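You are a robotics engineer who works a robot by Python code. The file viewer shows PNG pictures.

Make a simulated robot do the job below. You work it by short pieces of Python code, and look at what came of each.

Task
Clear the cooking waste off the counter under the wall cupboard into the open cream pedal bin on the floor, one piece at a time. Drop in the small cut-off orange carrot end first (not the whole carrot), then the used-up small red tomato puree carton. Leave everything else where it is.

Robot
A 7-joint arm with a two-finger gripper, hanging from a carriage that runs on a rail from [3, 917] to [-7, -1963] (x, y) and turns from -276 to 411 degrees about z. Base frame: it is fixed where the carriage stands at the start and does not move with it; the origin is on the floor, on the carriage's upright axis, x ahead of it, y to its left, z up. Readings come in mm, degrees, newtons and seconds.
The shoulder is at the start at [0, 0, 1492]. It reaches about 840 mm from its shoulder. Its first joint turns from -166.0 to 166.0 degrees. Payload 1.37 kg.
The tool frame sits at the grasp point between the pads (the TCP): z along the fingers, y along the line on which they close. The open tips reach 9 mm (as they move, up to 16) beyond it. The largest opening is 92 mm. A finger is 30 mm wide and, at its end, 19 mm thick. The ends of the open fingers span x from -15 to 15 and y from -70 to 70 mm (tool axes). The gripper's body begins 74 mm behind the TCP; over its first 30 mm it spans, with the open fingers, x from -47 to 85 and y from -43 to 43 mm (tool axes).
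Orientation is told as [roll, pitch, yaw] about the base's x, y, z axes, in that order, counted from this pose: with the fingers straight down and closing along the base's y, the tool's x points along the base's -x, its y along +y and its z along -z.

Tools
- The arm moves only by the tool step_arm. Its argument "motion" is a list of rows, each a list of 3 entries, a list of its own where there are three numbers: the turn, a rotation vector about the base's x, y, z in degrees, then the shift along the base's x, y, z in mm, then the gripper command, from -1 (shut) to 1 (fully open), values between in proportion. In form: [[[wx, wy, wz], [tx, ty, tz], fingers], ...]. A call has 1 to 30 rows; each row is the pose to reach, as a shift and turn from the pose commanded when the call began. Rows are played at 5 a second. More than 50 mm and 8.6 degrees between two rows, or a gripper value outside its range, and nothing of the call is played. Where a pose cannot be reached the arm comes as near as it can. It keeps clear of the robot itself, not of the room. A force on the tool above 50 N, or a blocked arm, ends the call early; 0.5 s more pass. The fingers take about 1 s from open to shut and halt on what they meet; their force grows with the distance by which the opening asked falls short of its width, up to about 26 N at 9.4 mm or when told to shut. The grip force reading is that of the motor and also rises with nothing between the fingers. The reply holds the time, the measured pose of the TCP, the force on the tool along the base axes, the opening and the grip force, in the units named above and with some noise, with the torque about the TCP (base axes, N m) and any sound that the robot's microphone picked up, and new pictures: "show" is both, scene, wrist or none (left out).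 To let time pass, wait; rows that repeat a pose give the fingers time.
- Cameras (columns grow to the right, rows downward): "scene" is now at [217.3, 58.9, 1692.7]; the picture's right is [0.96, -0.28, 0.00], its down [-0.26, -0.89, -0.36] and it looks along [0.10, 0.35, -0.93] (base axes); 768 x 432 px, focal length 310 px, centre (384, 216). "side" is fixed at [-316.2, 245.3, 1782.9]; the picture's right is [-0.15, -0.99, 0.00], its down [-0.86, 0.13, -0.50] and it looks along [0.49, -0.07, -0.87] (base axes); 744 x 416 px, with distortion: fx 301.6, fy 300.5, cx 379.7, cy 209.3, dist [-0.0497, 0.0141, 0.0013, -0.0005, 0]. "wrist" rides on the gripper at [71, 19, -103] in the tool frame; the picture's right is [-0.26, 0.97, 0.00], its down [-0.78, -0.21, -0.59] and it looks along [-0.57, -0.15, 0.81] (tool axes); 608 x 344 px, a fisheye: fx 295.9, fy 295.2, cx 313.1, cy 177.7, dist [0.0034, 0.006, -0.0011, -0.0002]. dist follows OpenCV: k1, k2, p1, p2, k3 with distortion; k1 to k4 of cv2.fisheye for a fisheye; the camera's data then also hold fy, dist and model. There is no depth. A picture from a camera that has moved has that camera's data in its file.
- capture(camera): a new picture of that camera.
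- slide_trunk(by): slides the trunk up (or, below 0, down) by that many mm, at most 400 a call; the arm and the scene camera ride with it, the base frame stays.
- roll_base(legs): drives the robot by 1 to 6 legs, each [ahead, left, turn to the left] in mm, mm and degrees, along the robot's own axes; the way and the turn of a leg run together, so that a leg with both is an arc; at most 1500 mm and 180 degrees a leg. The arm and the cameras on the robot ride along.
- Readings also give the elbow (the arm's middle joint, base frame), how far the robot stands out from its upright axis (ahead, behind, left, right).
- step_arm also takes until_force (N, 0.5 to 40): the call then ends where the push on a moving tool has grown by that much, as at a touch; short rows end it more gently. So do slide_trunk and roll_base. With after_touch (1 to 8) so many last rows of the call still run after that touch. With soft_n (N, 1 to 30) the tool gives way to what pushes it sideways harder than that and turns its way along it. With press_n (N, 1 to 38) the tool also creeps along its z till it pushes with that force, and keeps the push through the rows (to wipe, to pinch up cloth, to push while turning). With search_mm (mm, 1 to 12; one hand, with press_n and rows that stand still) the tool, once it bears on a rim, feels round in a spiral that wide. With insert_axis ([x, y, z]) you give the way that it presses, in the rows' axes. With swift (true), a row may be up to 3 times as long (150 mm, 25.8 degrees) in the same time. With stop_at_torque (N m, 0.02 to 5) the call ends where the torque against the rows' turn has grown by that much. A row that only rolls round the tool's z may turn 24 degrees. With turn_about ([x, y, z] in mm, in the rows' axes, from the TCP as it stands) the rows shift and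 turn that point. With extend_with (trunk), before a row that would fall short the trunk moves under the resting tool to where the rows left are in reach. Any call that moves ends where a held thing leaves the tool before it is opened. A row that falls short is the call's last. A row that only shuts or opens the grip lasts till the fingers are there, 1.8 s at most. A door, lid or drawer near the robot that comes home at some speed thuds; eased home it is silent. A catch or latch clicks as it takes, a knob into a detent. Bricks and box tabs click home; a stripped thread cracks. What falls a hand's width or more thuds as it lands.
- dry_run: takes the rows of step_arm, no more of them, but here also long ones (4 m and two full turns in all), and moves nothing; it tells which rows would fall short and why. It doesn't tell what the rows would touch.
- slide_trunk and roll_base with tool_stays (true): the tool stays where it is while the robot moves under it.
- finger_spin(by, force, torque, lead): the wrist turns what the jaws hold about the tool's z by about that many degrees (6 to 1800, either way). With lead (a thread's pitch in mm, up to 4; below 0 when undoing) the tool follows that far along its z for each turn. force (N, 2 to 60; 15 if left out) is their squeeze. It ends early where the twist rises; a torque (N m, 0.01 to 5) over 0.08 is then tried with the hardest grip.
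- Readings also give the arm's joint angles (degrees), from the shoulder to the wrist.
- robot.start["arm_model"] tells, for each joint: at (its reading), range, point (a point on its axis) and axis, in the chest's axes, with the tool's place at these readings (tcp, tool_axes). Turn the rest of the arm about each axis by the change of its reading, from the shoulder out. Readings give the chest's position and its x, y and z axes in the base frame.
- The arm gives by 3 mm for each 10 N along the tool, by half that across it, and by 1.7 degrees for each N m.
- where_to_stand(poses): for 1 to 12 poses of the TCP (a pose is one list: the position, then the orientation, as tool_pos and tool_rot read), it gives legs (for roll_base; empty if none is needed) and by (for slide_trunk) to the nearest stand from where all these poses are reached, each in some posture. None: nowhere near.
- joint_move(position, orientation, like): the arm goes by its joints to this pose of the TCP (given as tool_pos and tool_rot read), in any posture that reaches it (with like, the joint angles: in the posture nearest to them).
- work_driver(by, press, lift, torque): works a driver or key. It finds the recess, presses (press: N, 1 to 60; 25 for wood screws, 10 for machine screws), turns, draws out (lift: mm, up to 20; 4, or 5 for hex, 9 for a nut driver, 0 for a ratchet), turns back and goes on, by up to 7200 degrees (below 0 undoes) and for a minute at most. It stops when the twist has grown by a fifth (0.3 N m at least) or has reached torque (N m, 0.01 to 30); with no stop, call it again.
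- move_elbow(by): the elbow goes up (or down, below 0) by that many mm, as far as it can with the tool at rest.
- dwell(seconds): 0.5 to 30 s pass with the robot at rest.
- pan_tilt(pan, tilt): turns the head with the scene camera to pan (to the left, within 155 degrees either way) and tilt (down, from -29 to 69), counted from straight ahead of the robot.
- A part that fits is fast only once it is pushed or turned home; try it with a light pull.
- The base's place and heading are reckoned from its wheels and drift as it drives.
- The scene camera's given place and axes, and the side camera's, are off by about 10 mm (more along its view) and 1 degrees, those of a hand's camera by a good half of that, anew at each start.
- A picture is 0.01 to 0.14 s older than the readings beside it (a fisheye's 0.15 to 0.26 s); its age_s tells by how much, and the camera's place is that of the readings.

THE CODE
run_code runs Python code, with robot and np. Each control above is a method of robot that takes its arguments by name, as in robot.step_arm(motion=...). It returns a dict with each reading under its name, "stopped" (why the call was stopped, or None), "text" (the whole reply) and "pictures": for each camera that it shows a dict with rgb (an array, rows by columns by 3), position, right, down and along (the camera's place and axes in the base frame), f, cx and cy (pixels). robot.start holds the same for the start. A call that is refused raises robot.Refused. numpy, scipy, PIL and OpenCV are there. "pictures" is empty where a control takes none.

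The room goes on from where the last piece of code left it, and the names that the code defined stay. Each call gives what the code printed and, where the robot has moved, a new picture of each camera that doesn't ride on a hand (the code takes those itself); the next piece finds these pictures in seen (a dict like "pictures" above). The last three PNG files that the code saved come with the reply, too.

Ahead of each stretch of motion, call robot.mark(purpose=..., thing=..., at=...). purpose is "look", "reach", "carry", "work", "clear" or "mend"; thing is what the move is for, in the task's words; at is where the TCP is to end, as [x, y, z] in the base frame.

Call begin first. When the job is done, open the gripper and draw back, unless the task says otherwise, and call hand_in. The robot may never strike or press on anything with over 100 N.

Request:
begin()

```text
The code runs in /workdir/runs/start0.
time: 0.0
tool_pos: [328.6, 67.7, 1171.2]
tool_rot: [0.0, 0.1, 0.0]
force: [0.3, 0.5, 0.1]
wrist_torque: [-0.05, 0.03, 0.03]
opening: 91.6
grip_force: 0.0
joint angles: [-22.1, -37.1, 90.5, 61.8, 0.0, -115.2, 22.1]
elbow: [46.4, 19.6, 1303.5]
trunk travel left (down, up): [-530.0, 130.0]
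robot x, y, heading: [-1.5, 0.3, -0.1]
stands out: [376.0, 169.0, 171.0, 106.0]
chest position: [0.8, 1.6, 1491.1]
chest axes: [[1.0, 0.0, 0.0], [0.0, 1.0, 0.0], [0.0, 0.0, 1.0]]
head pan, tilt: [73.6, 68.8]
at 0 s; pictures: scene, side
```

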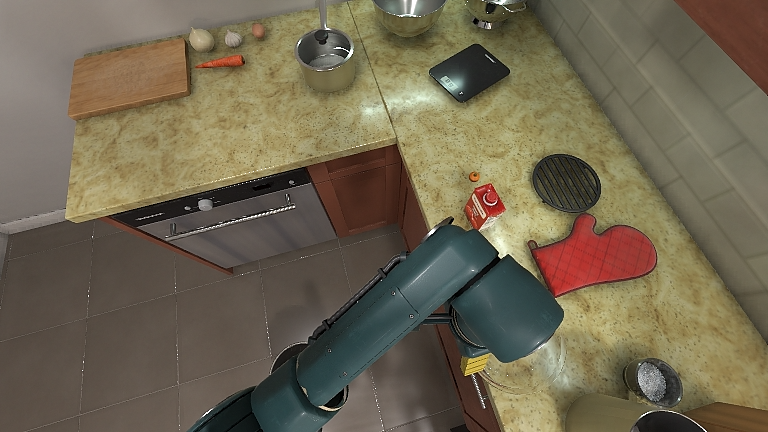

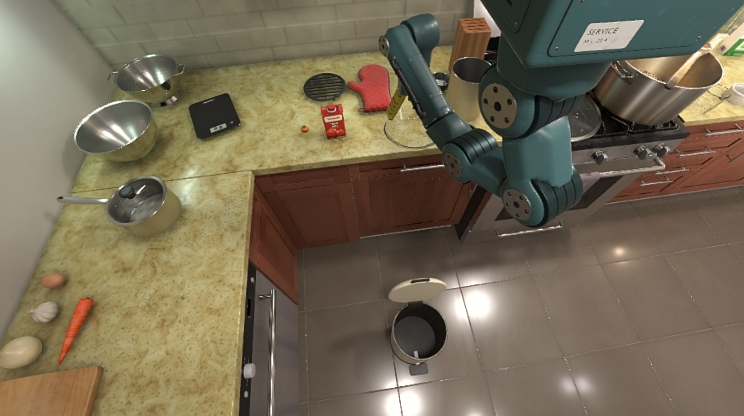

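```python
import cv2, json
from PIL import Image
s=robot.start
print({k:(v if k not in('pictures','text') else None) for k,v in s.items()})
for n,p in s['pictures'].items():
    print(n,{k:v for k,v in p.items() if k!='rgb'})
P0=s['pictures']
w=robot.capture(camera='wrist')
print({k:v for k,v in w['pictures']['wrist'].items() if k!='rgb'})
W0=w['pictures']['wrist']
def crop(p,x0,y0,x1,y1,k,name):
    im=Image.fromarray(p['rgb']).crop((x0,y0,x1,y1)).resize(((x1-x0)*k,(y1-y0)*k),Image.BICUBIC); im.save(name)
crop(P0['scene'],440,150,540,250,9,'a.png')
crop(P0['side'],280,80,380,160,10,'b.png')
crop(W0,0,0,608,344,2,'c.png')
```

```text
{'stopped': None, 'text': None, 'time': 0.0, 'tool_pos': [328.6, 67.7, 1171.2], 'tool_rot': [0.0, 0.1, 0.0], 'force': [0.3, 0.5, 0.1], 'wrist_torque': [-0.05, 0.03, 0.03], 'opening': 91.6, 'grip_force': 0.0, 'joint angles': [-22.1, -37.1, 90.5, 61.8, 0.0, -115.2, 22.1], 'elbow': [46.4, 19.6, 1303.5], 'trunk travel left (down, up)': [-530.0, 130.0], 'robot x, y, heading': [-1.5, 0.3, -0.1], 'stands out': [376.0, 169.0, 171.0, 106.0], 'chest position': [0.8, 1.6, 1491.1], 'chest axes': [[1.0, 0.0, 0.0], [0.0, 1.0, 0.0], [0.0, 0.0, 1.0]], 'head pan, tilt': [73.6, 68.8], 'pictures': None, 'arm_model': {'at': [-22.11, -37.14, 90.5, 61.81, 0.0, -115.16, 22.11], 'range': [[-164.0, 164.0], [-66.0, 124.0], [-26.0, 95.0], [2.0, 147.0], [-164.0, 164.0], [-115.0, 115.0], [-172.0, 172.0]], 'point': [[0.0, 0.0, 98.3], [0.0, 0.0, 0.0], [-87.2, -35.4, -124.2], [48.1, 19.5, -189.1], [140.0, 56.9, -181.3], [328.8, 68.4, -97.1], [328.8, 68.4, -167.1]], 'axis': [[0.0, 0.0, -1.0], [0.3763, -0.9265, 0.0], [0.3763, -0.9265, 0.0], [0.3763, -0.9265, 0.0], [0.8386, 0.3406, 0.4252], [0.3763, -0.9265, 0.0001], [0.0, -0.0001, -1.0]], 'slides': [False, False, False, False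, False, False, False], 'tcp': [328.8, 68.4, -320.0], 'tool_axes': [[-1.0, 0.0, 0.0], [0.0, 1.0, -0.0001], [0.0, -0.0001, -1.0]]}}
scene {'position': array([ 217.3,   58.9, 1692.7]), 'right': array([ 0.9591, -0.2831,  0.    ]), 'down': array([-0.2638, -0.8939, -0.3624]), 'along': array([ 0.1026,  0.3475, -0.932 ]), 'f': 309.6, 'cx': 384.0, 'cy': 216.0, 'age_s': 0.03}
wrist {'position': array([ 256.5,   88.2, 1275.4]), 'right': array([ 2.626e-01,  9.649e-01, -2.000e-04]), 'down': array([ 0.7796, -0.2122,  0.5893]), 'along': array([ 0.5686, -0.1549, -0.8079]), 'f': 295.9, 'cx': 313.1, 'cy': 177.7, 'fy': 295.2, 'dist': array([ 0.0034,  0.006 , -0.0011, -0.0002]), 'model': 'fisheye', 'age_s': 0.173}
side {'position': array([-316.2,  245.3, 1782.9]), 'right': array([-0.1477, -0.989 ,  0.    ]), 'down': array([-0.8564,  0.1279, -0.5002]), 'along': array([ 0.4947, -0.0739, -0.8659]), 'f': 301.6, 'cx': 379.7, 'cy': 209.3, 'fy': 300.5, 'dist': array([-0.0497,  0.0141,  0.0013, -0.0005,  0.    ]), 'model': 'radial', 'age_s': 0.053}
{'position': array([ 256.5,   88.2, 1275.4]), 'right': array([ 2.626e-01,  9.649e-01, -2.000e-04]), 'down': array([ 0.7796, -0.2122,  0.5893]), 'along': array([ 0.5686, -0.1549, -0.8079]), 'f': 295.9, 'cx': 313.1, 'cy': 177.7, 'fy': 295.2, 'dist': array([ 0.0034,  0.006 , -0.0011, -0.0002]), 'model': 'fisheye', 'age_s': 0.173}
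at 0 s; pictures: a.png, b.png, c.png
```

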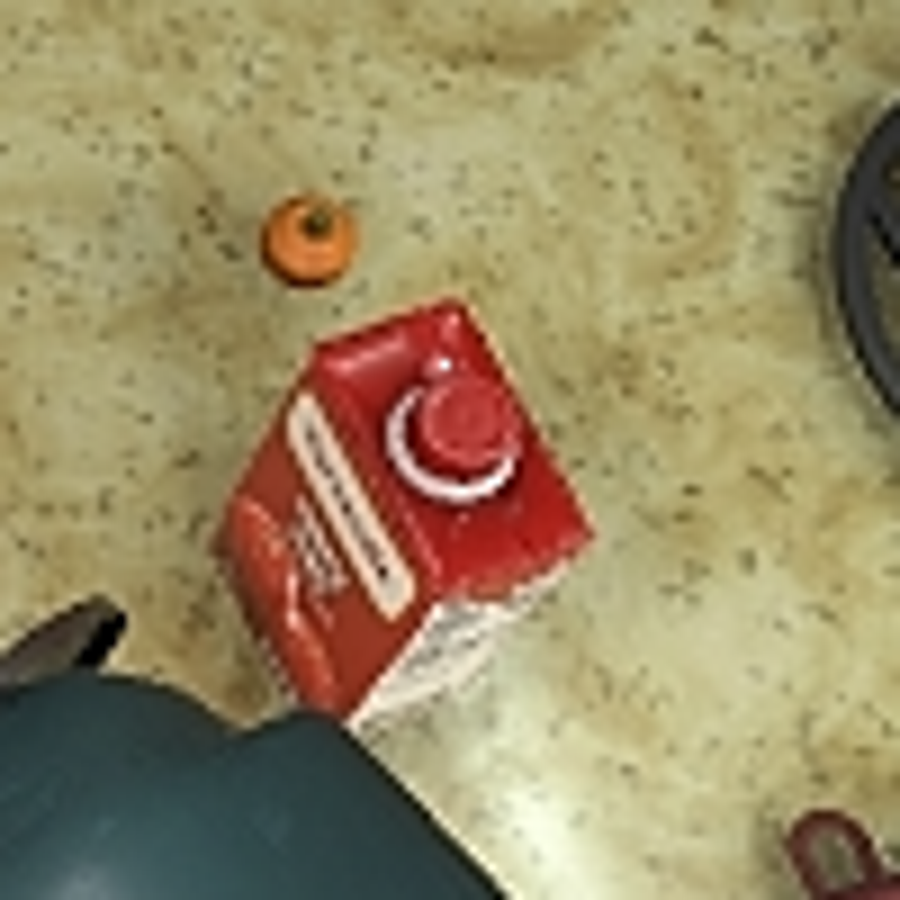

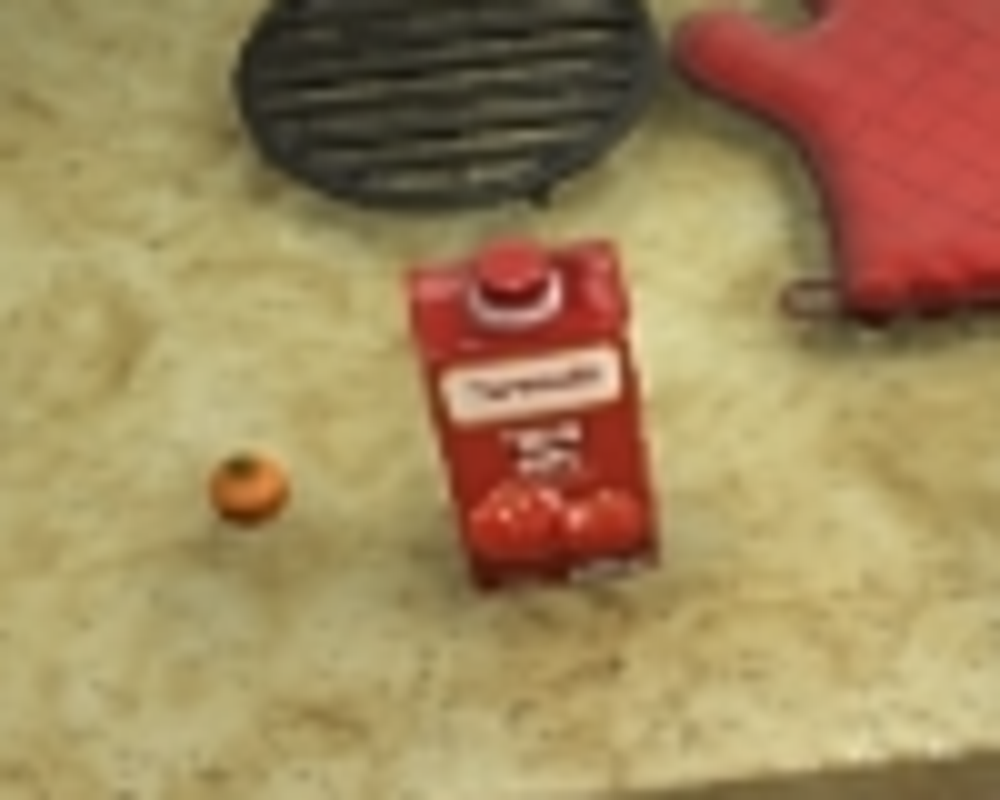

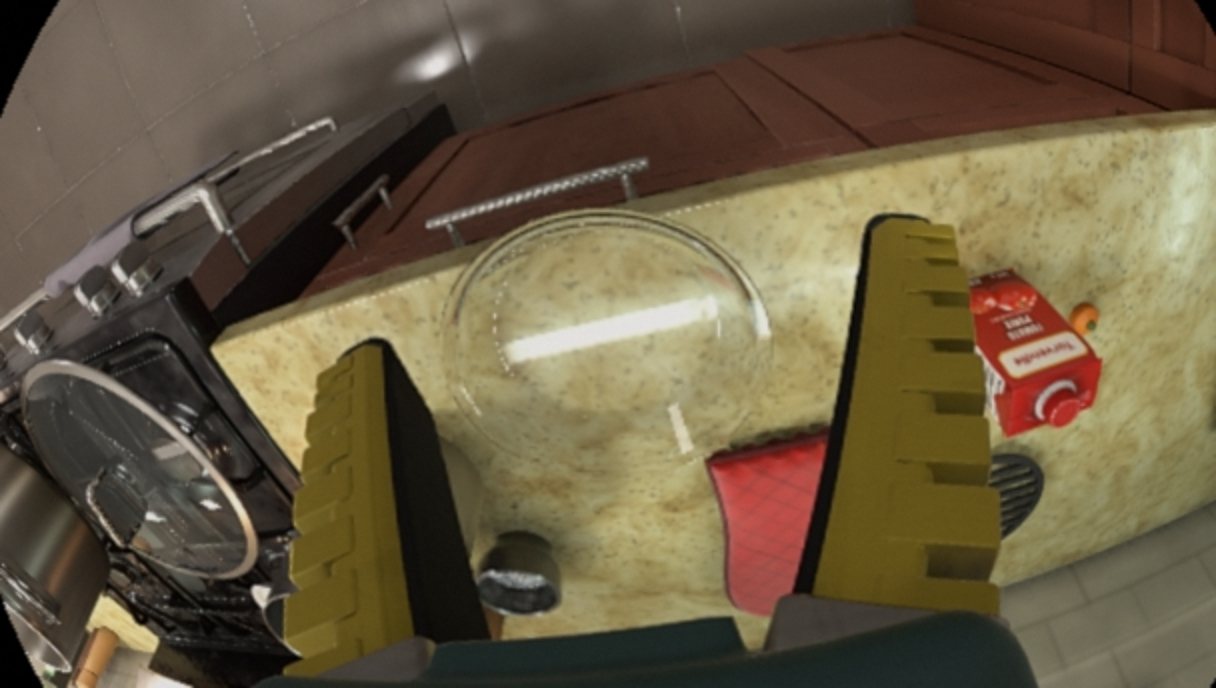

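```python
def ray(p,u,v):
    f=p['f']; fy=p.get('fy',f)
    K=np.array([[f,0,p['cx']],[0,fy,p['cy']],[0,0,1.]])
    pt=np.array([[[u,v]]],float)
    m=p.get('model')
    if m=='fisheye': x,y=cv2.fisheye.undistortPoints(pt,K,np.array(p['dist'],float))[0,0]
    elif m: x,y=cv2.undistortPointsIter(pt,K,np.array(p['dist'],float),None,None,(3,100,1e-9))[0,0]
    else: x,y=(u-p['cx'])/f,(v-p['cy'])/fy
    d=x*np.array(p['right'])+y*np.array(p['down'])+np.array(p['along'])
    return np.array(p['position'],float),d/np.linalg.norm(d)
def proj(p,X):
    X=np.atleast_2d(np.array(X,float))-np.array(p['position'])
    C=np.stack([X@p['right'],X@p['down'],X@p['along']],1)
    f=p['f']; fy=p.get('fy',f)
    K=np.array([[f,0,p['cx']],[0,fy,p['cy']],[0,0,1.]])
    m=p.get('model')
    if m=='fisheye': r=cv2.fisheye.projectPoints(C[None],np.zeros(3),np.zeros(3),K,np.array(p['dist'],float))[0]
    else: r=cv2.projectPoints(C,np.zeros(3),np.zeros(3),K,np.array(p['dist'],float) if m else None)[0]
    return r.reshape(-1,2)
def tri(obs):
    A=np.zeros((3,3));b=np.zeros(3);R=[ray(*o) for o in obs]
    for o,d in R:
        M=np.eye(3)-np.outer(d,d);A+=M;b+=M@o
    X=np.linalg.solve(A,b)
    return X.round(1),[round(float(np.linalg.norm(np.cross(X-o,d))),1) for o,d in R]
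def onz(p,u,v,z):
    o,d=ray(p,u,v); return (o+d*(z-o[2])/d[2]).round(1)
S0=P0['scene'];D0=P0['side']
a=lambda x,y:(S0,440+x/9-.5,150+y/9-.5)
b=lambda x,y:(D0,280+x/10-.5,80+y/10-.5)
c=lambda x,y:(W0,x/2-.5,y/2-.5)
for n,o in dict(stem=[a(318,222),b(240,466),c(1091,325)],carrot=[a(310,242),b(249,489),c(1085,319)],cap=[a(468,417),b(511,262),c(1064,413)],
   tFL=[a(315,350),b(422,358),c(1100,360)],tFR=[a(440,600),b(630,335),c(1005,386)],tBR=[a(595,535),b(612,243),c(1007,435)],tBL=[a(455,297),b(408,270),c(1093,402)],
   bFL=[a(215,540),b(478,590),c(1010,270)],bFR=[a(340,735),b(660,565)]).items():
    print(n,tri(o),tri(o[:2]))
print('corner',tri([(S0,397,141),(D0,252,171)]))
crop(D0,370,260,470,390,8,'a.png')
crop(D0,0,0,744,416,2,'b.png')
crop(S0,0,0,768,432,2,'c.png')
```

```text
stem (array([569.9, 402. , 942.4]), [15.7, 8.3, 10.8]) (array([588.7, 404.7, 922.8]), [9.8, 9.8])
carrot (array([569.1, 400.9, 932.6]), [16.2, 7.6, 10.8]) (array([589.5, 404.2, 909.7]), [9.5, 9.5])
cap (array([ 529.4,  286.1, 1059.6]), [13.2, 7.0, 11.0]) (array([ 542.7,  284.7, 1049.1]), [8.2, 8.2])
tFL (array([ 506.4,  320.2, 1044.1]), [13.3, 6.3, 9.7]) (array([ 521.3,  320.7, 1029.2]), [7.8, 7.8])
tFR (array([ 512.5,  248.7, 1038.3]), [13.6, 5.9, 10.8]) (array([ 526. ,  246.5, 1025.8]), [8.0, 8.0])
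tBR (array([ 552.9,  252.4, 1044.7]), [14.3, 5.2, 13.1]) (array([ 568.6,  249.6, 1031.8]), [7.3, 7.3])
tBL (array([ 545.2,  323.4, 1046.8]), [13.8, 7.3, 12.3]) (array([ 560.7,  322.8, 1035. ]), [8.1, 8.1])
bFL (array([506.4, 316.5, 927.6]), [14.8, 7.7, 9.9]) (array([521.6, 316.8, 910.1]), [9.4, 9.4])
bFR (array([536.9, 248. , 899. ]), [6.9, 6.9]) (array([536.9, 248. , 899. ]), [6.9, 6.9])
corner (array([421.6, 603.5, 884.7]), [14.2, 14.2])
at 0 s; pictures: a.png, b.png, c.png
```

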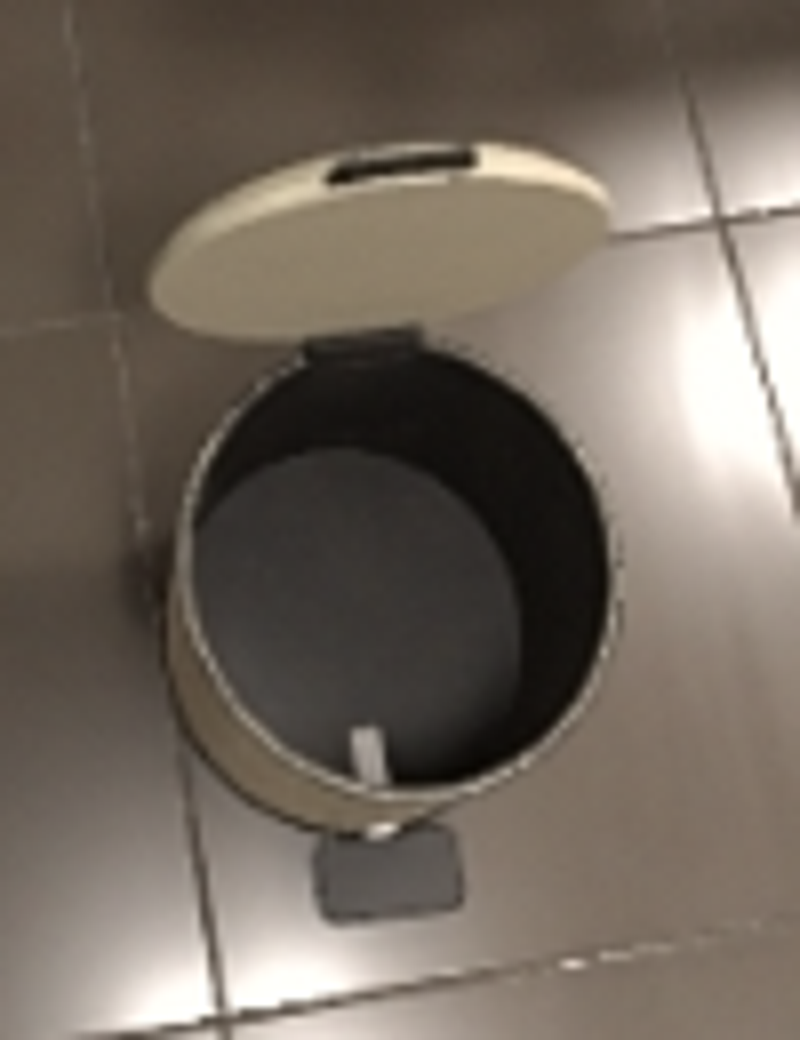

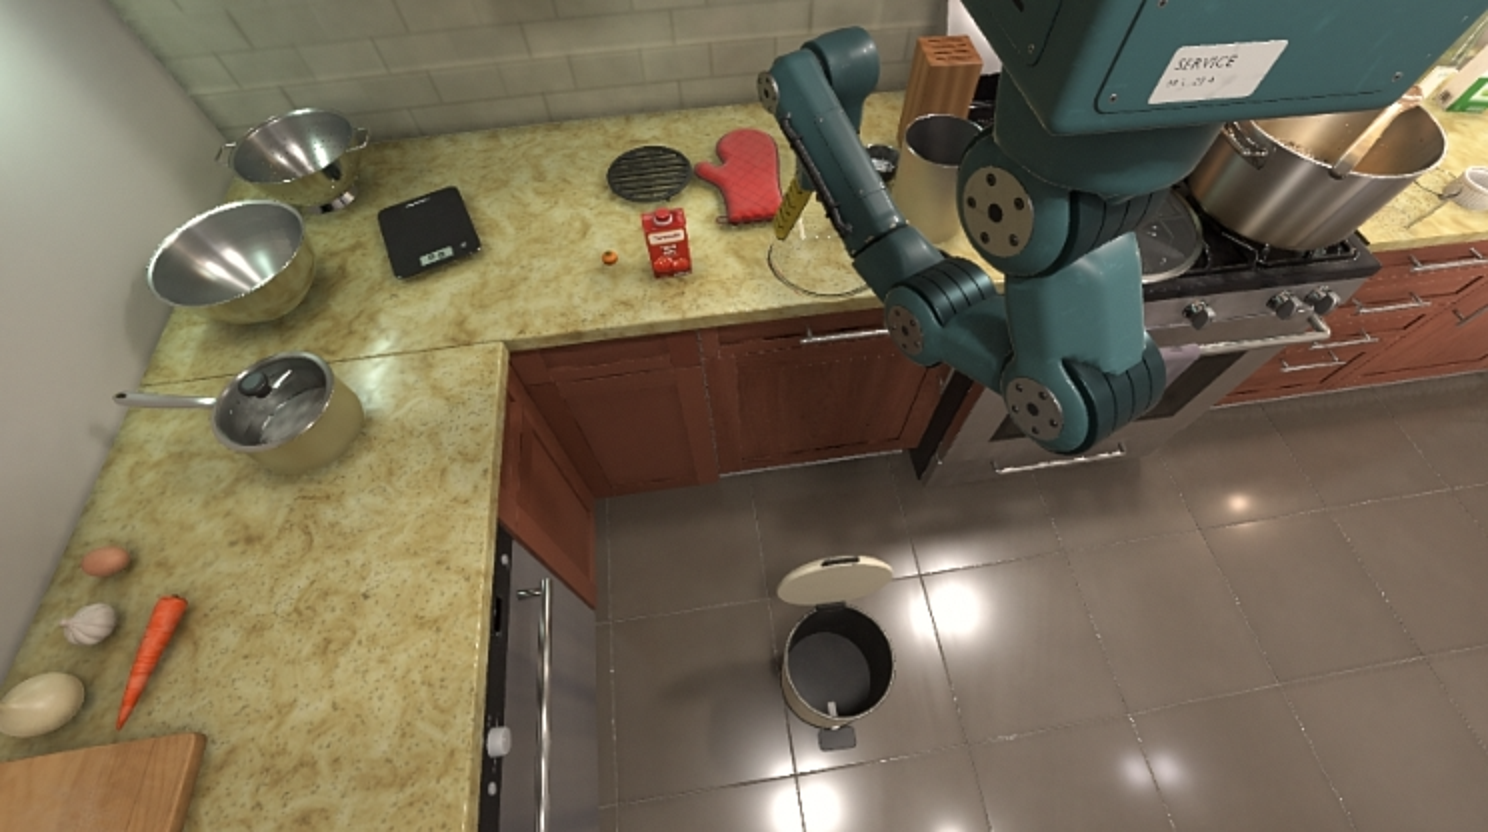

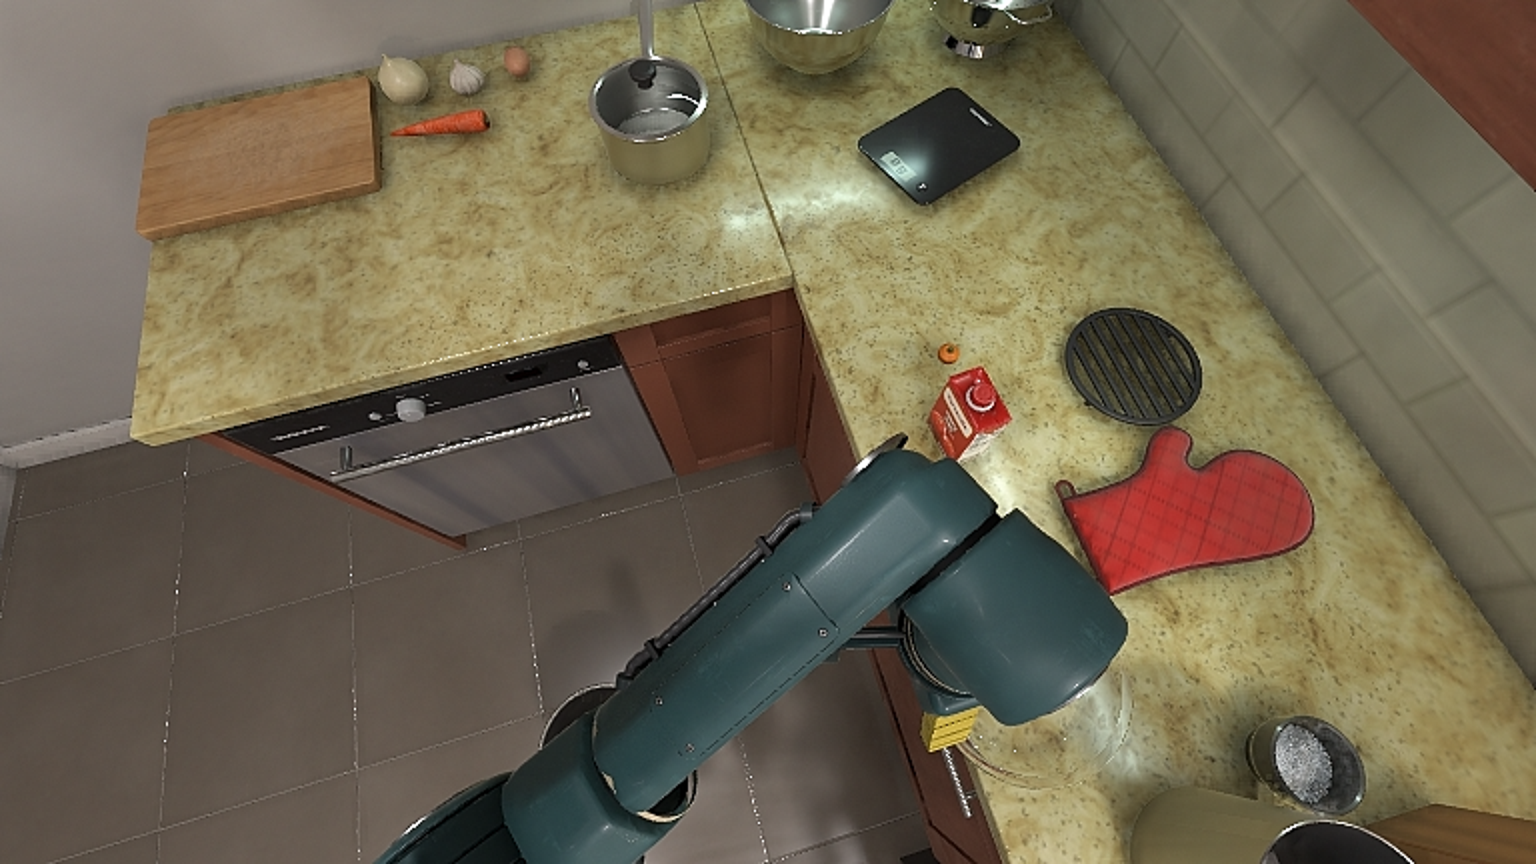

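```python
def rect(p,z,xr,yr,res):
    xs=np.arange(xr[1],xr[0],-res);ys=np.arange(yr[1],yr[0],-res)
    X,Y=np.meshgrid(xs,ys,indexing='ij')
    Pw=np.stack([X.ravel(),Y.ravel(),np.full(X.size,z)],1).astype(float)
    uv=proj(p,Pw).astype(np.float32)
    dz=(Pw-p['position'])@p['along']; uv[dz<=1]=-100
    return cv2.remap(p['rgb'],uv[:,0].reshape(X.shape),uv[:,1].reshape(X.shape),cv2.INTER_CUBIC)
ims=[rect(p,912,(300,1100),(-300,1300),2) for p in (S0,D0,W0)]
Image.fromarray(np.vstack(ims)).save('a.png')
ims=[rect(p,0,(-900,700),(-600,1000),2.5) for p in (S0,D0,W0)]
Image.fromarray(np.hstack(ims)).save('b.png')
for x in (650,700,750):
  for uv in((675,0),(767,95)):
    o,d=ray(S0,*uv);print((o+d*(x-o[0])/d[0]).round())
```

```text
[ 650.  316. 1445.]
[ 650.  167. 1447.]
[ 700.  345. 1417.]
[ 700.  179. 1419.]
[ 750.  375. 1388.]
[ 750.  192. 1390.]
at 0 s; pictures: a.png, b.png
```

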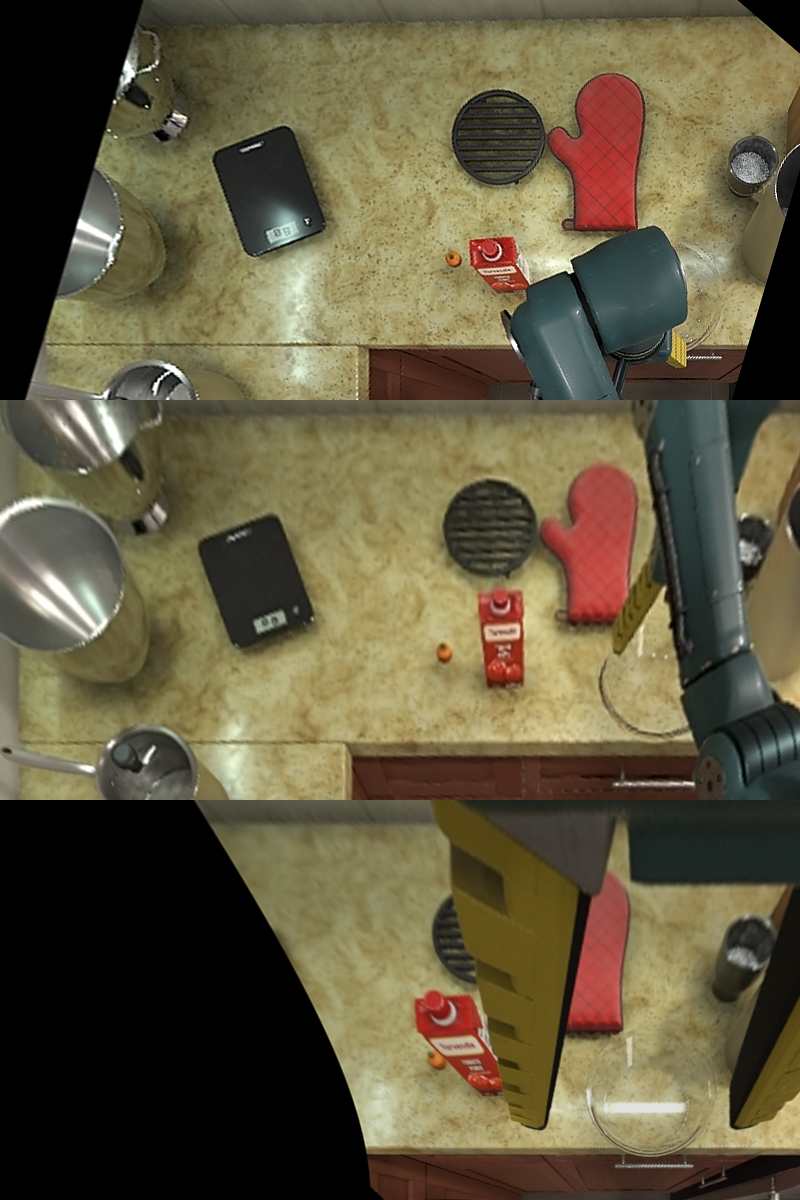

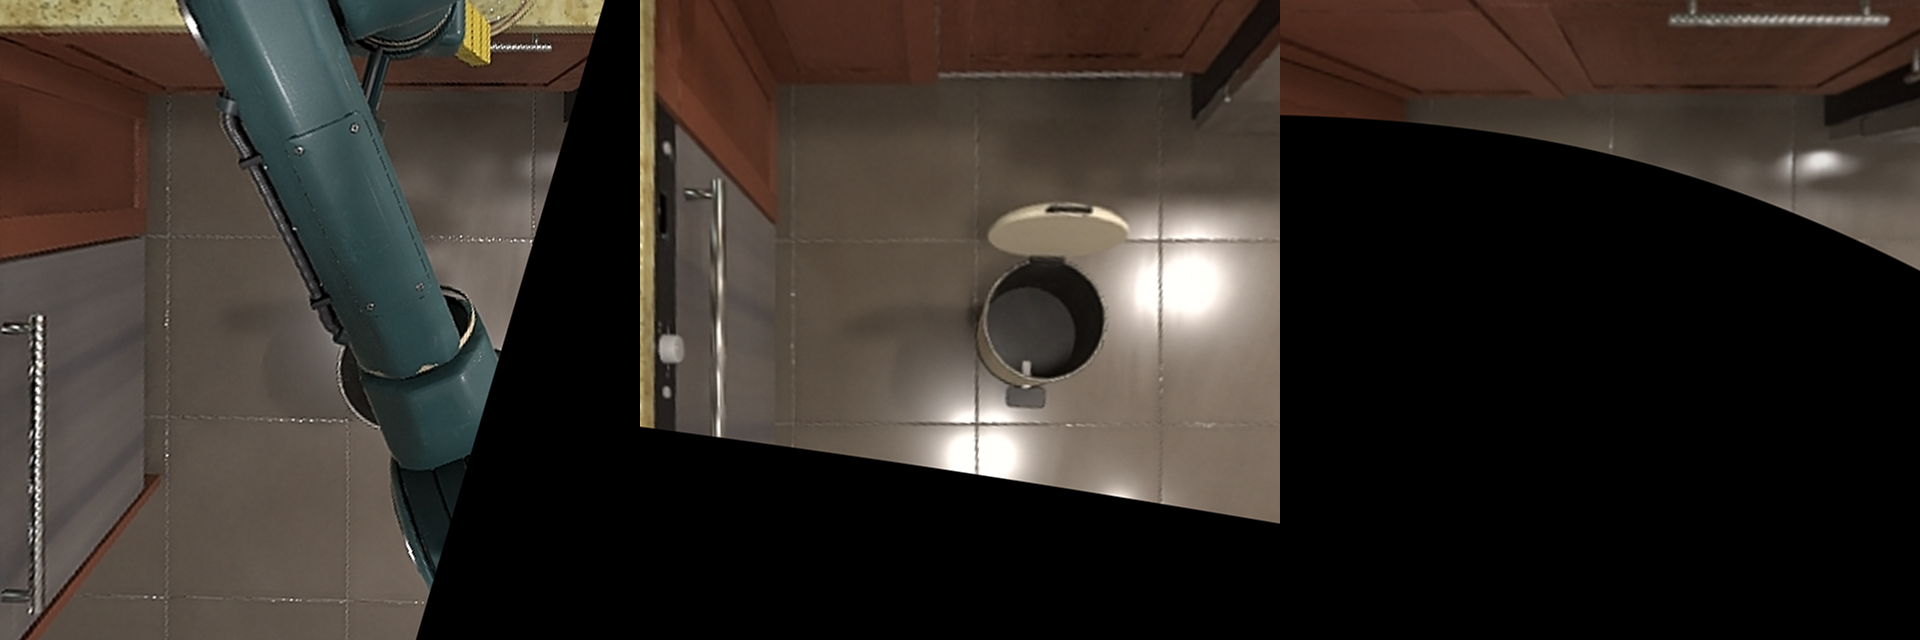

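```python
from scipy.optimize import least_squares
from scipy.spatial.transform import Rotation as Rot
def hp(im,s1=1.5,s2=10):
    g=im[...,2].astype(np.float32)+im[...,1].astype(np.float32)-1.3*im[...,0].astype(np.float32)
    return cv2.GaussianBlur(g,(0,0),s1)-cv2.GaussianBlur(g,(0,0),s2)
def cmask(im):
    h=cv2.cvtColor(cv2.GaussianBlur(im,(0,0),1.5),cv2.COLOR_RGB2HSV)
    return (h[...,0]>18)&(h[...,0]<42)&(h[...,1]>35)&(h[...,1]<165)&(h[...,2]>85)
def match(pa,pb,z,xr,yr,res=2,h=18,sr=22,step=18,th=0.75):
    A=rect(pa,z,xr,yr,res);B=rect(pb,z,xr,yr,res);ga,gb=hp(A),hp(B);ma,mb=cmask(A),cmask(B)
    out=[]
    for i in range(h+sr,A.shape[0]-h-sr,step):
        for j in range(h+sr,A.shape[1]-h-sr,step):
            if ma[i-h:i+h+1,j-h:j+h+1].mean()<.99: continue
            r=cv2.matchTemplate(gb[i-h-sr:i+h+sr+1,j-h-sr:j+h+sr+1],ga[i-h:i+h+1,j-h:j+h+1],cv2.TM_CCOEFF_NORMED)
            k,l=np.unravel_index(r.argmax(),r.shape)
            if r[k,l]<th or k in(0,2*sr) or l in(0,2*sr): continue
            dk=.5*(r[k-1,l]-r[k+1,l])/(r[k-1,l]-2*r[k,l]+r[k+1,l]);dl=.5*(r[k,l-1]-r[k,l+1])/(r[k,l-1]-2*r[k,l]+r[k,l+1])
            i2,j2=i+k-sr,j+l-sr
            if mb[i2-h:i2+h+1,j2-h:j2+h+1].mean()<.99: continue
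            Xa=[xr[1]-i*res,yr[1]-j*res,z];Xb=[xr[1]-(i2+dk)*res,yr[1]-(j2+dl)*res,z]
            out.append((proj(pa,Xa)[0],proj(pb,Xb)[0],np.array(Xa),np.array(Xb),r[k,l]))
    return out
mSD=match(S0,D0,912,(-500,1100),(-300,1300)); mSW=match(S0,W0,912,(300,1100),(-300,1300),th=.7,step=12); mDW=match(D0,W0,912,(300,1100),(-300,1300),th=.7,step=12)
for m in(mSD,mSW,mDW):
    print(len(m))
    for q in m[::max(1,len(m)//14)]: print(q[2][:2],(q[3]-q[2])[:2].round(1),round(q[4],2))
crop(D0,360,20,560,230,5,'a.png')
crop(S0,400,280,520,400,8,'b.png')
```

```text
300
[1020  464] [11.4 23.6] 0.84
[984 464] [12.  23.1] 0.96
[948 212] [11.2 19.2] 0.85
[840 608] [12.1 26.1] 0.99
[732 572] [11.2 25.5] 0.98
[624 608] [ 9.6 26.1] 0.96
[516 896] [ 7.4 36.1] 0.98
[480 428] [ 7.8 21. ] 0.97
[264 680] [ 2.8 27.6] 0.96
[156 716] [ 0.  30.2] 0.93
[ 84 752] [-2.6 29.3] 0.93
[ 12 716] [-3.7 29.5] 0.98
[-60 680] [-5.2 27.6] 0.98
[-168  860] [-11.5  35.5] 0.98
[-240  680] [-10.7  27.5] 0.98
223
[1020  476] [-6.4 33.1] 0.83
[996 404] [-7.5 31.4] 0.7
[948 692] [-2.4 36.7] 0.9
[924 620] [-3.2 34.7] 0.89
[900 548] [-5.1 33.3] 0.98
[876 596] [-3.9 34.3] 0.98
[852 596] [-4.2 34.2] 0.98
[828 572] [-4.  33.7] 0.98
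[804 548] [-3.9 33.5] 0.98
[780 476] [-4.4 31.5] 0.93
[756 -52] [-10.5  31.6] 0.98
[708 524] [-4.9 32.8] 0.97
[660 548] [-4.9 32.4] 0.95
[588 476] [-5.8 32.6] 0.82
[468 428] [-5.8 30.9] 0.93
180
[1020  788] [-17.4   5.3] 0.77
[1020  500] [-18.    8.8] 0.97
[996 548] [-17.    9.1] 0.95
[972 572] [-16.8   8.9] 0.95
[948 572] [-16.8   9. ] 0.97
[924 572] [-16.9   8.6] 0.98
[900 572] [-17.5   8.5] 0.99
[876 524] [-17.1   8.4] 0.98
[828 668] [-16.1   8.8] 0.93
[804 572] [-14.2   9.4] 0.98
[780 476] [-14.5  11. ] 0.8
[708 620] [-12.8   8.6] 0.91
[660 524] [-14.6  10.4] 0.87
[564 476] [-14.1  10.1] 0.86
[492 404] [-13.6  10. ] 0.98
at 0 s; pictures: a.png, b.png
```

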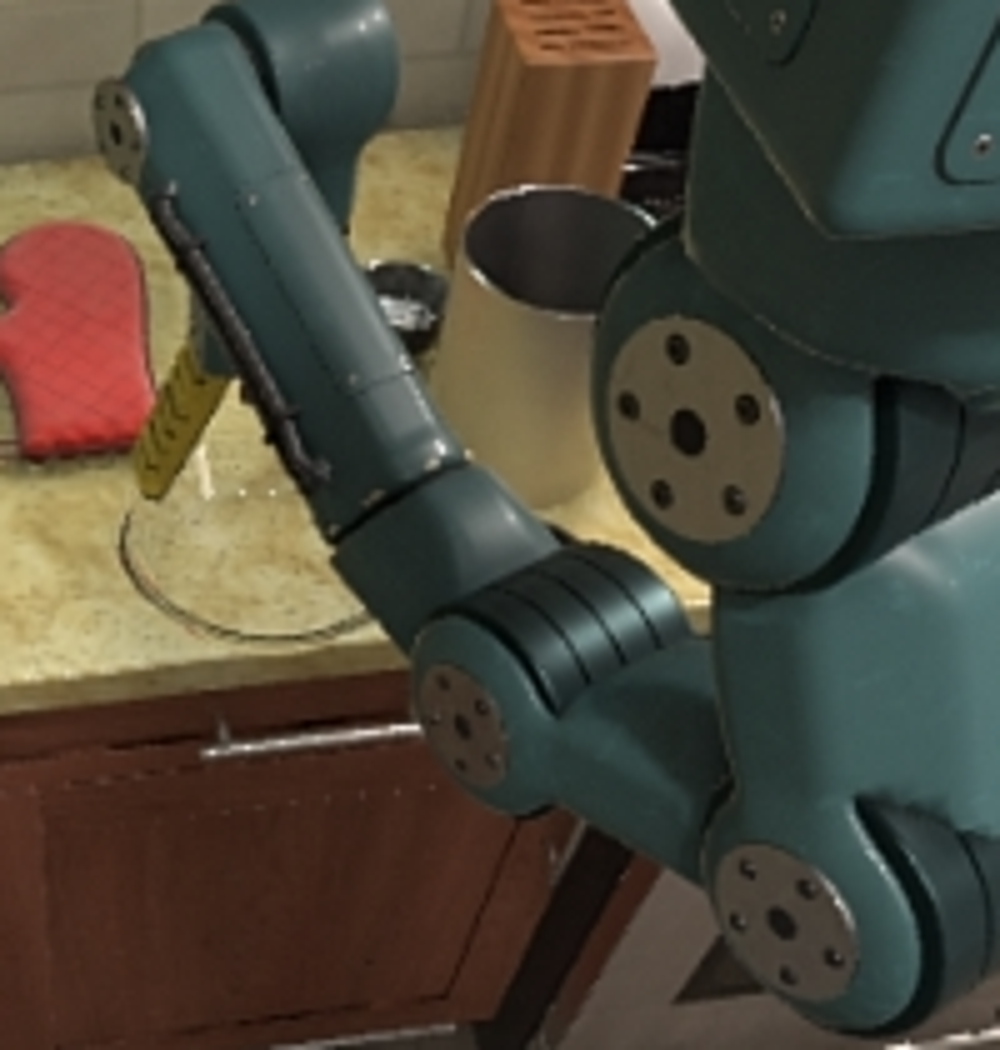

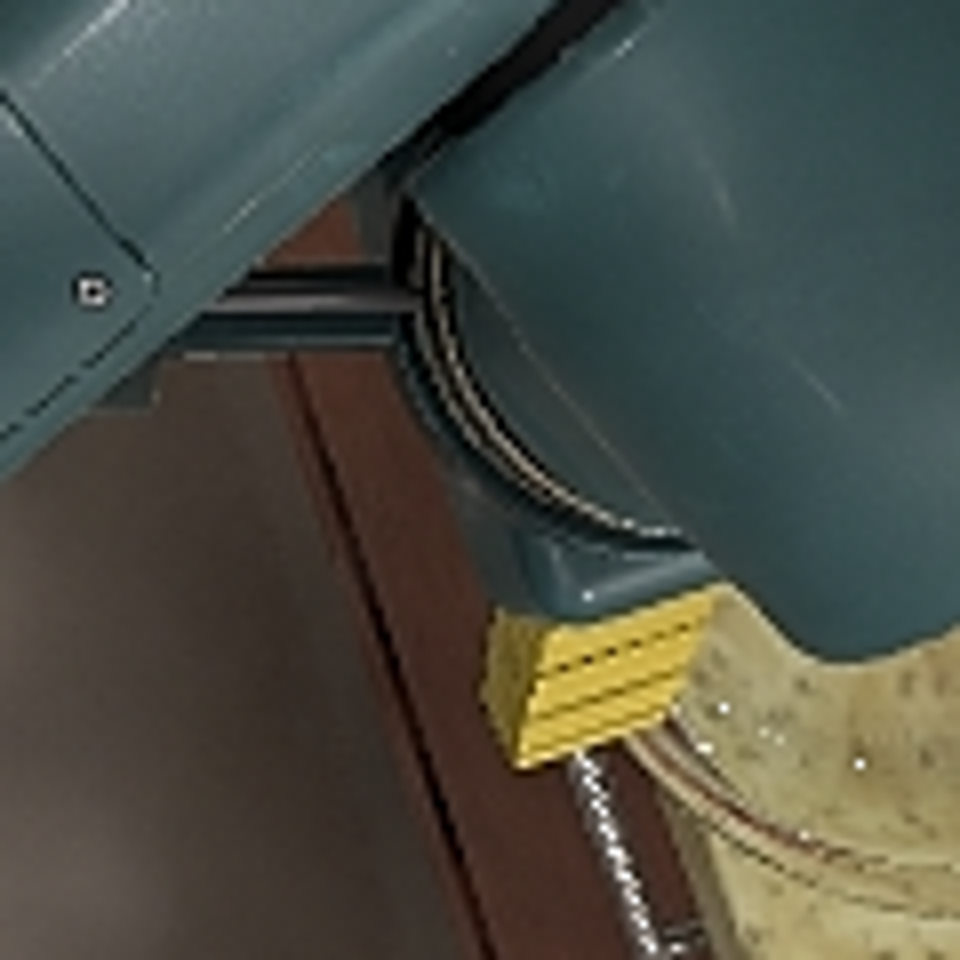

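```python
def adj(p,e):
    # e: rot(3, deg, camera axes), shift(3, camera axes)
    B=np.stack([p['right'],p['down'],p['along']],1)
    B2=B@Rot.from_rotvec(np.radians(e[:3])).as_matrix()
    q=dict(p);q['position']=p['position']+B@e[3:6];q['right'],q['down'],q['along']=B2.T
    return q
def nrm(p,uv):
    B=np.stack([p['right'],p['down'],p['along']],1)
    return np.array([np.linalg.solve(B,ray(p,*x)[1]) for x in uv])
def hit(p,n,z):
    d=n@np.stack([p['right'],p['down'],p['along']]);o=p['position']
    return o+d*((z-o[2])/d[:,2])[:,None]
def rays(p,n): return p['position'],n@np.stack([p['right'],p['down'],p['along']])
pairs=[]
for m,pa,pb,ka,kb in((mSD,S0,D0,0,1),(mSW,S0,W0,0,2),(mDW,D0,W0,1,2)):
    m=[q for q in m if q[4]>.9]
    pairs.append((pa,pb,ka,kb,nrm(pa,[q[0] for q in m]),nrm(pb,[q[1] for q in m])))
fl=lambda p,j,i:proj(p,[700-2.5*i,1000-2.5*j,0])[0]
fS=nrm(S0,[fl(S0,167,236),fl(S0,166,417),fl(S0,348,421),fl(S0,533,241)]);fD=nrm(D0,[fl(D0,153,241),fl(D0,153,423),fl(D0,336,424),fl(D0,521,240)])
pts=[[a(318,222),b(240,466),c(1091,325)],[a(468,417),b(511,262),c(1064,413)],[a(595,535),b(612,243),c(1007,435)],[a(455,297),b(408,270),c(1093,402)]]
am=s['arm_model'];ch=np.array(s['chest position'])
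hub={1:(688,432),2:(782,923),3:(462,726),5:(116,132)}
def trires(obs):
    A=np.zeros((3,3));bb=np.zeros(3);R=[ray(*o) for o in obs]
    for o,d in R:
        M=np.eye(3)-np.outer(d,d);A+=M;bb+=M@o
    X=np.linalg.solve(A,bb)
    return np.concatenate([np.cross(X-o,d)/np.linalg.norm(X-o)*300 for o,d in R])
def res(x,pairs=pairs):
    E=x[:18].reshape(3,6);z=x[18];r=[]
    for pa,pb,ka,kb,na,nb in pairs:
        r.append((hit(adj(pa,E[ka]),na,z)-hit(adj(pb,E[kb]),nb,z))[:,:2].ravel()/2.5)
    C=[adj(p,e) for p,e in zip((S0,D0,W0),E)]
    r.append((hit(C[0],fS,0)-hit(C[1],fD,0))[:,:2].ravel()/4)
    for o in pts: r.append(trires([(C[i],o[i][1],o[i][2]) for i in range(3)])/1.)
    for j,(u,v) in hub.items():
        o,d=ray(C[1],360+u/5-.5,20+v/5-.5);n=np.cross(d,am['axis'][j]);n/=np.linalg.norm(n)
        r.append([(ch+am['point'][j]-o)@n/3])
    r.append(E[0]/[.6,.6,.6,6,6,12]);r.append(E[1]/[.6,.6,.6,6,6,12]);r.append(E[2]/[.4,.4,.4,4,4,6])
    return np.concatenate(r)
sol=least_squares(res,np.r_[np.zeros(18),912],loss='soft_l1')
x=sol.x;E=x[:18].reshape(3,6);print(E.round(2),x[18],sol.cost);print(np.sqrt(np.diag(np.linalg.inv(sol.jac.T@sol.jac))).round(2))
print(res(x)[-70:].round(1))
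S,D,W=[adj(p,e) for p,e in zip((S0,D0,W0),E)]
def report():
    a=lambda x,y:(S,440+x/9-.5,150+y/9-.5)
    b=lambda x,y:(D,280+x/10-.5,80+y/10-.5)
    c=lambda x,y:(W,x/2-.5,y/2-.5)
    for n,o in dict(stem=[a(318,222),b(240,466),c(1091,325)],carrot=[a(310,242),b(249,489),c(1085,319)],cap=[a(468,417),b(511,262),c(1064,413)],
       tFL=[a(315,350),b(422,358),c(1100,360)],tFR=[a(440,600),b(630,335),c(1005,386)],tBR=[a(595,535),b(612,243),c(1007,435)],tBL=[a(455,297),b(408,270),c(1093,402)],
       bFL=[a(215,540),b(478,590),c(1010,270)],bFR=[a(330,735),b(660,565)]).items():
        print(n,tri(o))
report()
d=lambda x,y:(370+x/8-.5,260+y/8-.5)
rim=[d(*q) for q in[(185,560),(200,470),(250,390),(450,347),(540,405),(595,490),(614,590),(590,685),(520,763),(400,797),(300,765),(220,680)]]
bot=[d(*q) for q in[(200,525),(260,468),(345,447),(440,475),(500,545),(521,630),(510,700)]]
def circ(P):
    A=np.c_[2*P[:,:2],np.ones(len(P))];q=np.linalg.lstsq(A,(P[:,:2]**2).sum(1),rcond=None)[0]
    return q[:2].round(1),np.sqrt(q[2]+q[0]**2+q[1]**2).round(1)
print('bottom',circ(np.array([onz(D,*q,10) for q in bot])))
for z in(250,300,350,400): print(z,circ(np.array([onz(D,*q,z) for q in rim])),onz(S,271,371,z),onz(S,280,352,z),onz(S,303,342,z))
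```

```text
[[ 0.98 -0.79 -0.05  2.82 -6.39 12.43]
 [-0.06 -0.13  0.1  -5.54  4.19 16.  ]
 [ 0.04 -0.02 -0.07 -1.45  3.37  4.8 ]] 913.3571414646783 24.256181186127606
[0.12 0.15 0.27 3.63 3.44 5.04 0.11 0.17 0.25 4.51 2.68 6.45 0.08 0.18
 0.24 3.43 2.71 4.57 4.03]
[-0.4  0.2 -0.2 -0.   0.5  0.3 -0.2  0.5 -0.6 -0.4 -1.3  0.1  0.   0.
  0.   0.  -0.2  0.  -0.2  0.3  0.1  0.2  0.   0.1 -0.  -0.1 -0.  -0.3
  0.2 -0.1  0.2 -0.5 -0.1 -0.2  0.2 -0.2  0.3  0.4  0.6  0.2 -0.3 -0.
 -0.1 -0.3 -0.2 -0.3  1.   0.7 -0.1 -0.9 -0.4  0.6  1.6 -1.3 -0.1  0.5
 -1.1  1.  -0.1 -0.2  0.2 -0.9  0.7  1.3  0.1 -0.  -0.2 -0.4  0.8  0.8]
stem (array([575.3, 415.5, 930.7]), [0.1, 0.7, 0.7])
carrot (array([574.6, 414.5, 920.6]), [0.4, 0.4, 0.5])
cap (array([ 534.5,  297.5, 1049. ]), [0.6, 0.5, 0.5])
tFL (array([ 511.9,  332.5, 1032.8]), [0.6, 1.1, 0.8])
tFR (array([ 518.1,  260.1, 1026.5]), [0.6, 0.4, 0.6])
tBR (array([ 557.5,  263.3, 1034.4]), [1.2, 1.3, 1.1])
tBL (array([ 550.3,  335.1, 1036.3]), [1.0, 1.3, 1.9])
bFL (array([512.7, 330.1, 913.2]), [1.0, 1.1, 1.4])
bFR (array([521.7, 262.6, 909.2]), [2.1, 2.1])
bottom (array([-132.5,   44.6]), np.float64(117.2))
250 (array([-126.2,   36.3]), np.float64(128.2)) [-277.4   98.1  250. ] [-230.  160.  250.] [-128.4  171.7  250. ]
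300 (array([-132.3,   43.4]), np.float64(124.0)) [-259.9   97.1  300. ] [-214.2  156.8  300. ] [-116.2  168.1  300. ]
350 (array([-138.4,   50.4]), np.float64(119.8)) [-242.5   96.   350. ] [-198.4  153.6  350. ] [-103.9  164.5  350. ]
400 (array([-144.5,   57.5]), np.float64(115.5)) [-225.   95.  400.] [-182.6  150.4  400. ] [-91.7 160.9 400. ]
at 0 s; pictures: none, as the robot has not moved
```

```python
for z in (540,570,600): print('lid top',onz(D,*d(403,182),z),onz(D,*d(400,145),z))
for z in (430,450,470): print('lid sides',onz(D,*d(150,295),z),onz(D,*d(613,215),z))
print('hinge',onz(D,*d(362,340),335))
for poses in ([[575,414,923,0,0,0],[535,298,1000,0,0,-85],[535,298,1050,0,0,-85]],[[575,414,923,0,0,0],[535,298,1000,0,0,-85],[-145,46,350,0,0,-85]]):
    print(robot.where_to_stand(poses=poses)['text'])
print(robot.dry_run(motion=[[[0,0,0],[246,-4,-20],0.3],[[0,0,0],[246,-4,-80],0.3]])['text'])
```

```text
lid top [ 18.8  36.3 540. ] [ 38.3  33.7 540. ]
lid top [ 10.7  41.6 570. ] [ 29.7  39.  570. ]
lid top [  2.7  46.8 600. ] [ 21.2  44.3 600. ]
lid sides [  7.3 168.1 430. ] [ 11.9 -95.2 430. ]
lid sides [  2.5 169.3 450. ] [  7.1 -90.  450. ]
lid sides [ -2.3 170.6 470. ] [  2.3 -84.8 470. ]
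hinge [-14.7  44.1 335. ]
legs: [[1.1, 296.4, 0.0]]
by: -300.0
legs: None
by: None
every row is in reach
at 0 s; pictures: scene, side
```

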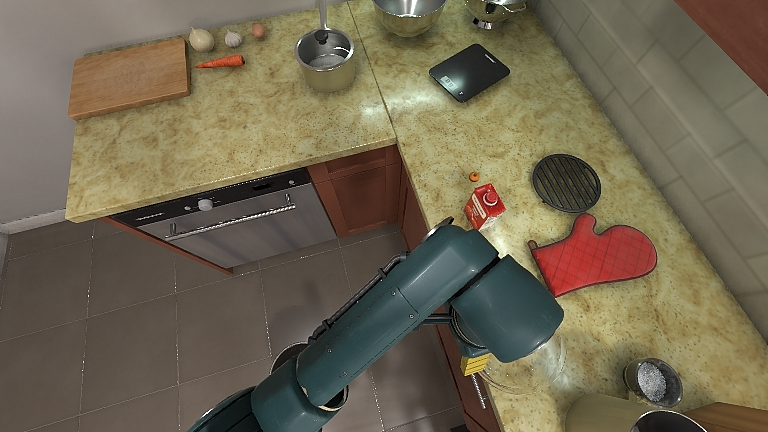

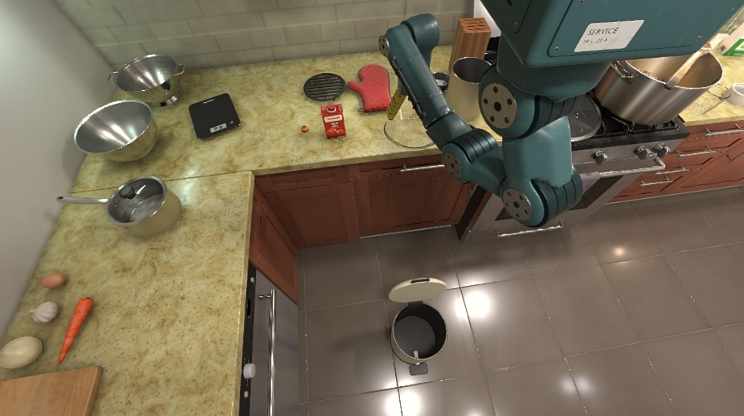

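```python
def show(r):
    print({k:r[k] for k in ('stopped','time','tool_pos','tool_rot','force','opening','grip_force','joint angles','chest position','robot x, y, heading','stands out') if k in r})
    for l in r['text'].split('\n'):
        if any(w in l.lower() for w in('sound','heard','short','thud')): print(l)
robot.mark(purpose='reach',thing='small cut-off orange carrot end',at=[575,414,926])
r=robot.roll_base(legs=[[1.2,345,0]]);show(r)
W1=robot.capture(camera='wrist')['pictures']['wrist'];S1=robot.capture(camera='scene')['pictures']['scene'];r1=r
if not r['stopped']:
    r=robot.slide_trunk(by=-175);show(r);r2=r
    W2=robot.capture(camera='wrist')['pictures']['wrist']
    crop(W2,0,0,608,344,2,'b.png')
crop(W1,0,0,608,344,2,'a.png')
```

```text
{'stopped': None, 'time': 2.3, 'tool_pos': [329.0, 410.0, 1172.3], 'tool_rot': [0.0, 0.1, 0.0], 'force': [0.8, -0.8, 0.1], 'opening': 91.6, 'grip_force': 0.1, 'joint angles': [-22.1, -37.1, 90.5, 61.8, 0.0, -115.2, 22.1], 'chest position': [1.8, 341.6, 1492.2], 'robot x, y, heading': [-0.4, 339.6, 0.0], 'stands out': [376.0, 169.0, 171.0, 106.0]}
{'stopped': None, 'time': 5.1, 'tool_pos': [329.9, 411.2, 997.6], 'tool_rot': [0.0, 0.1, 0.0], 'force': [0.5, 0.1, 0.3], 'opening': 91.6, 'grip_force': 0.0, 'joint angles': [-22.1, -36.6, 89.7, 62.4, 0.0, -115.5, 22.1], 'chest position': [-0.1, 342.8, 1316.8], 'robot x, y, heading': [-0.4, 340.1, 0.0], 'stands out': [376.0, 168.0, 171.0, 106.0]}
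at 5 s; pictures: scene, side, b.png, a.png
```

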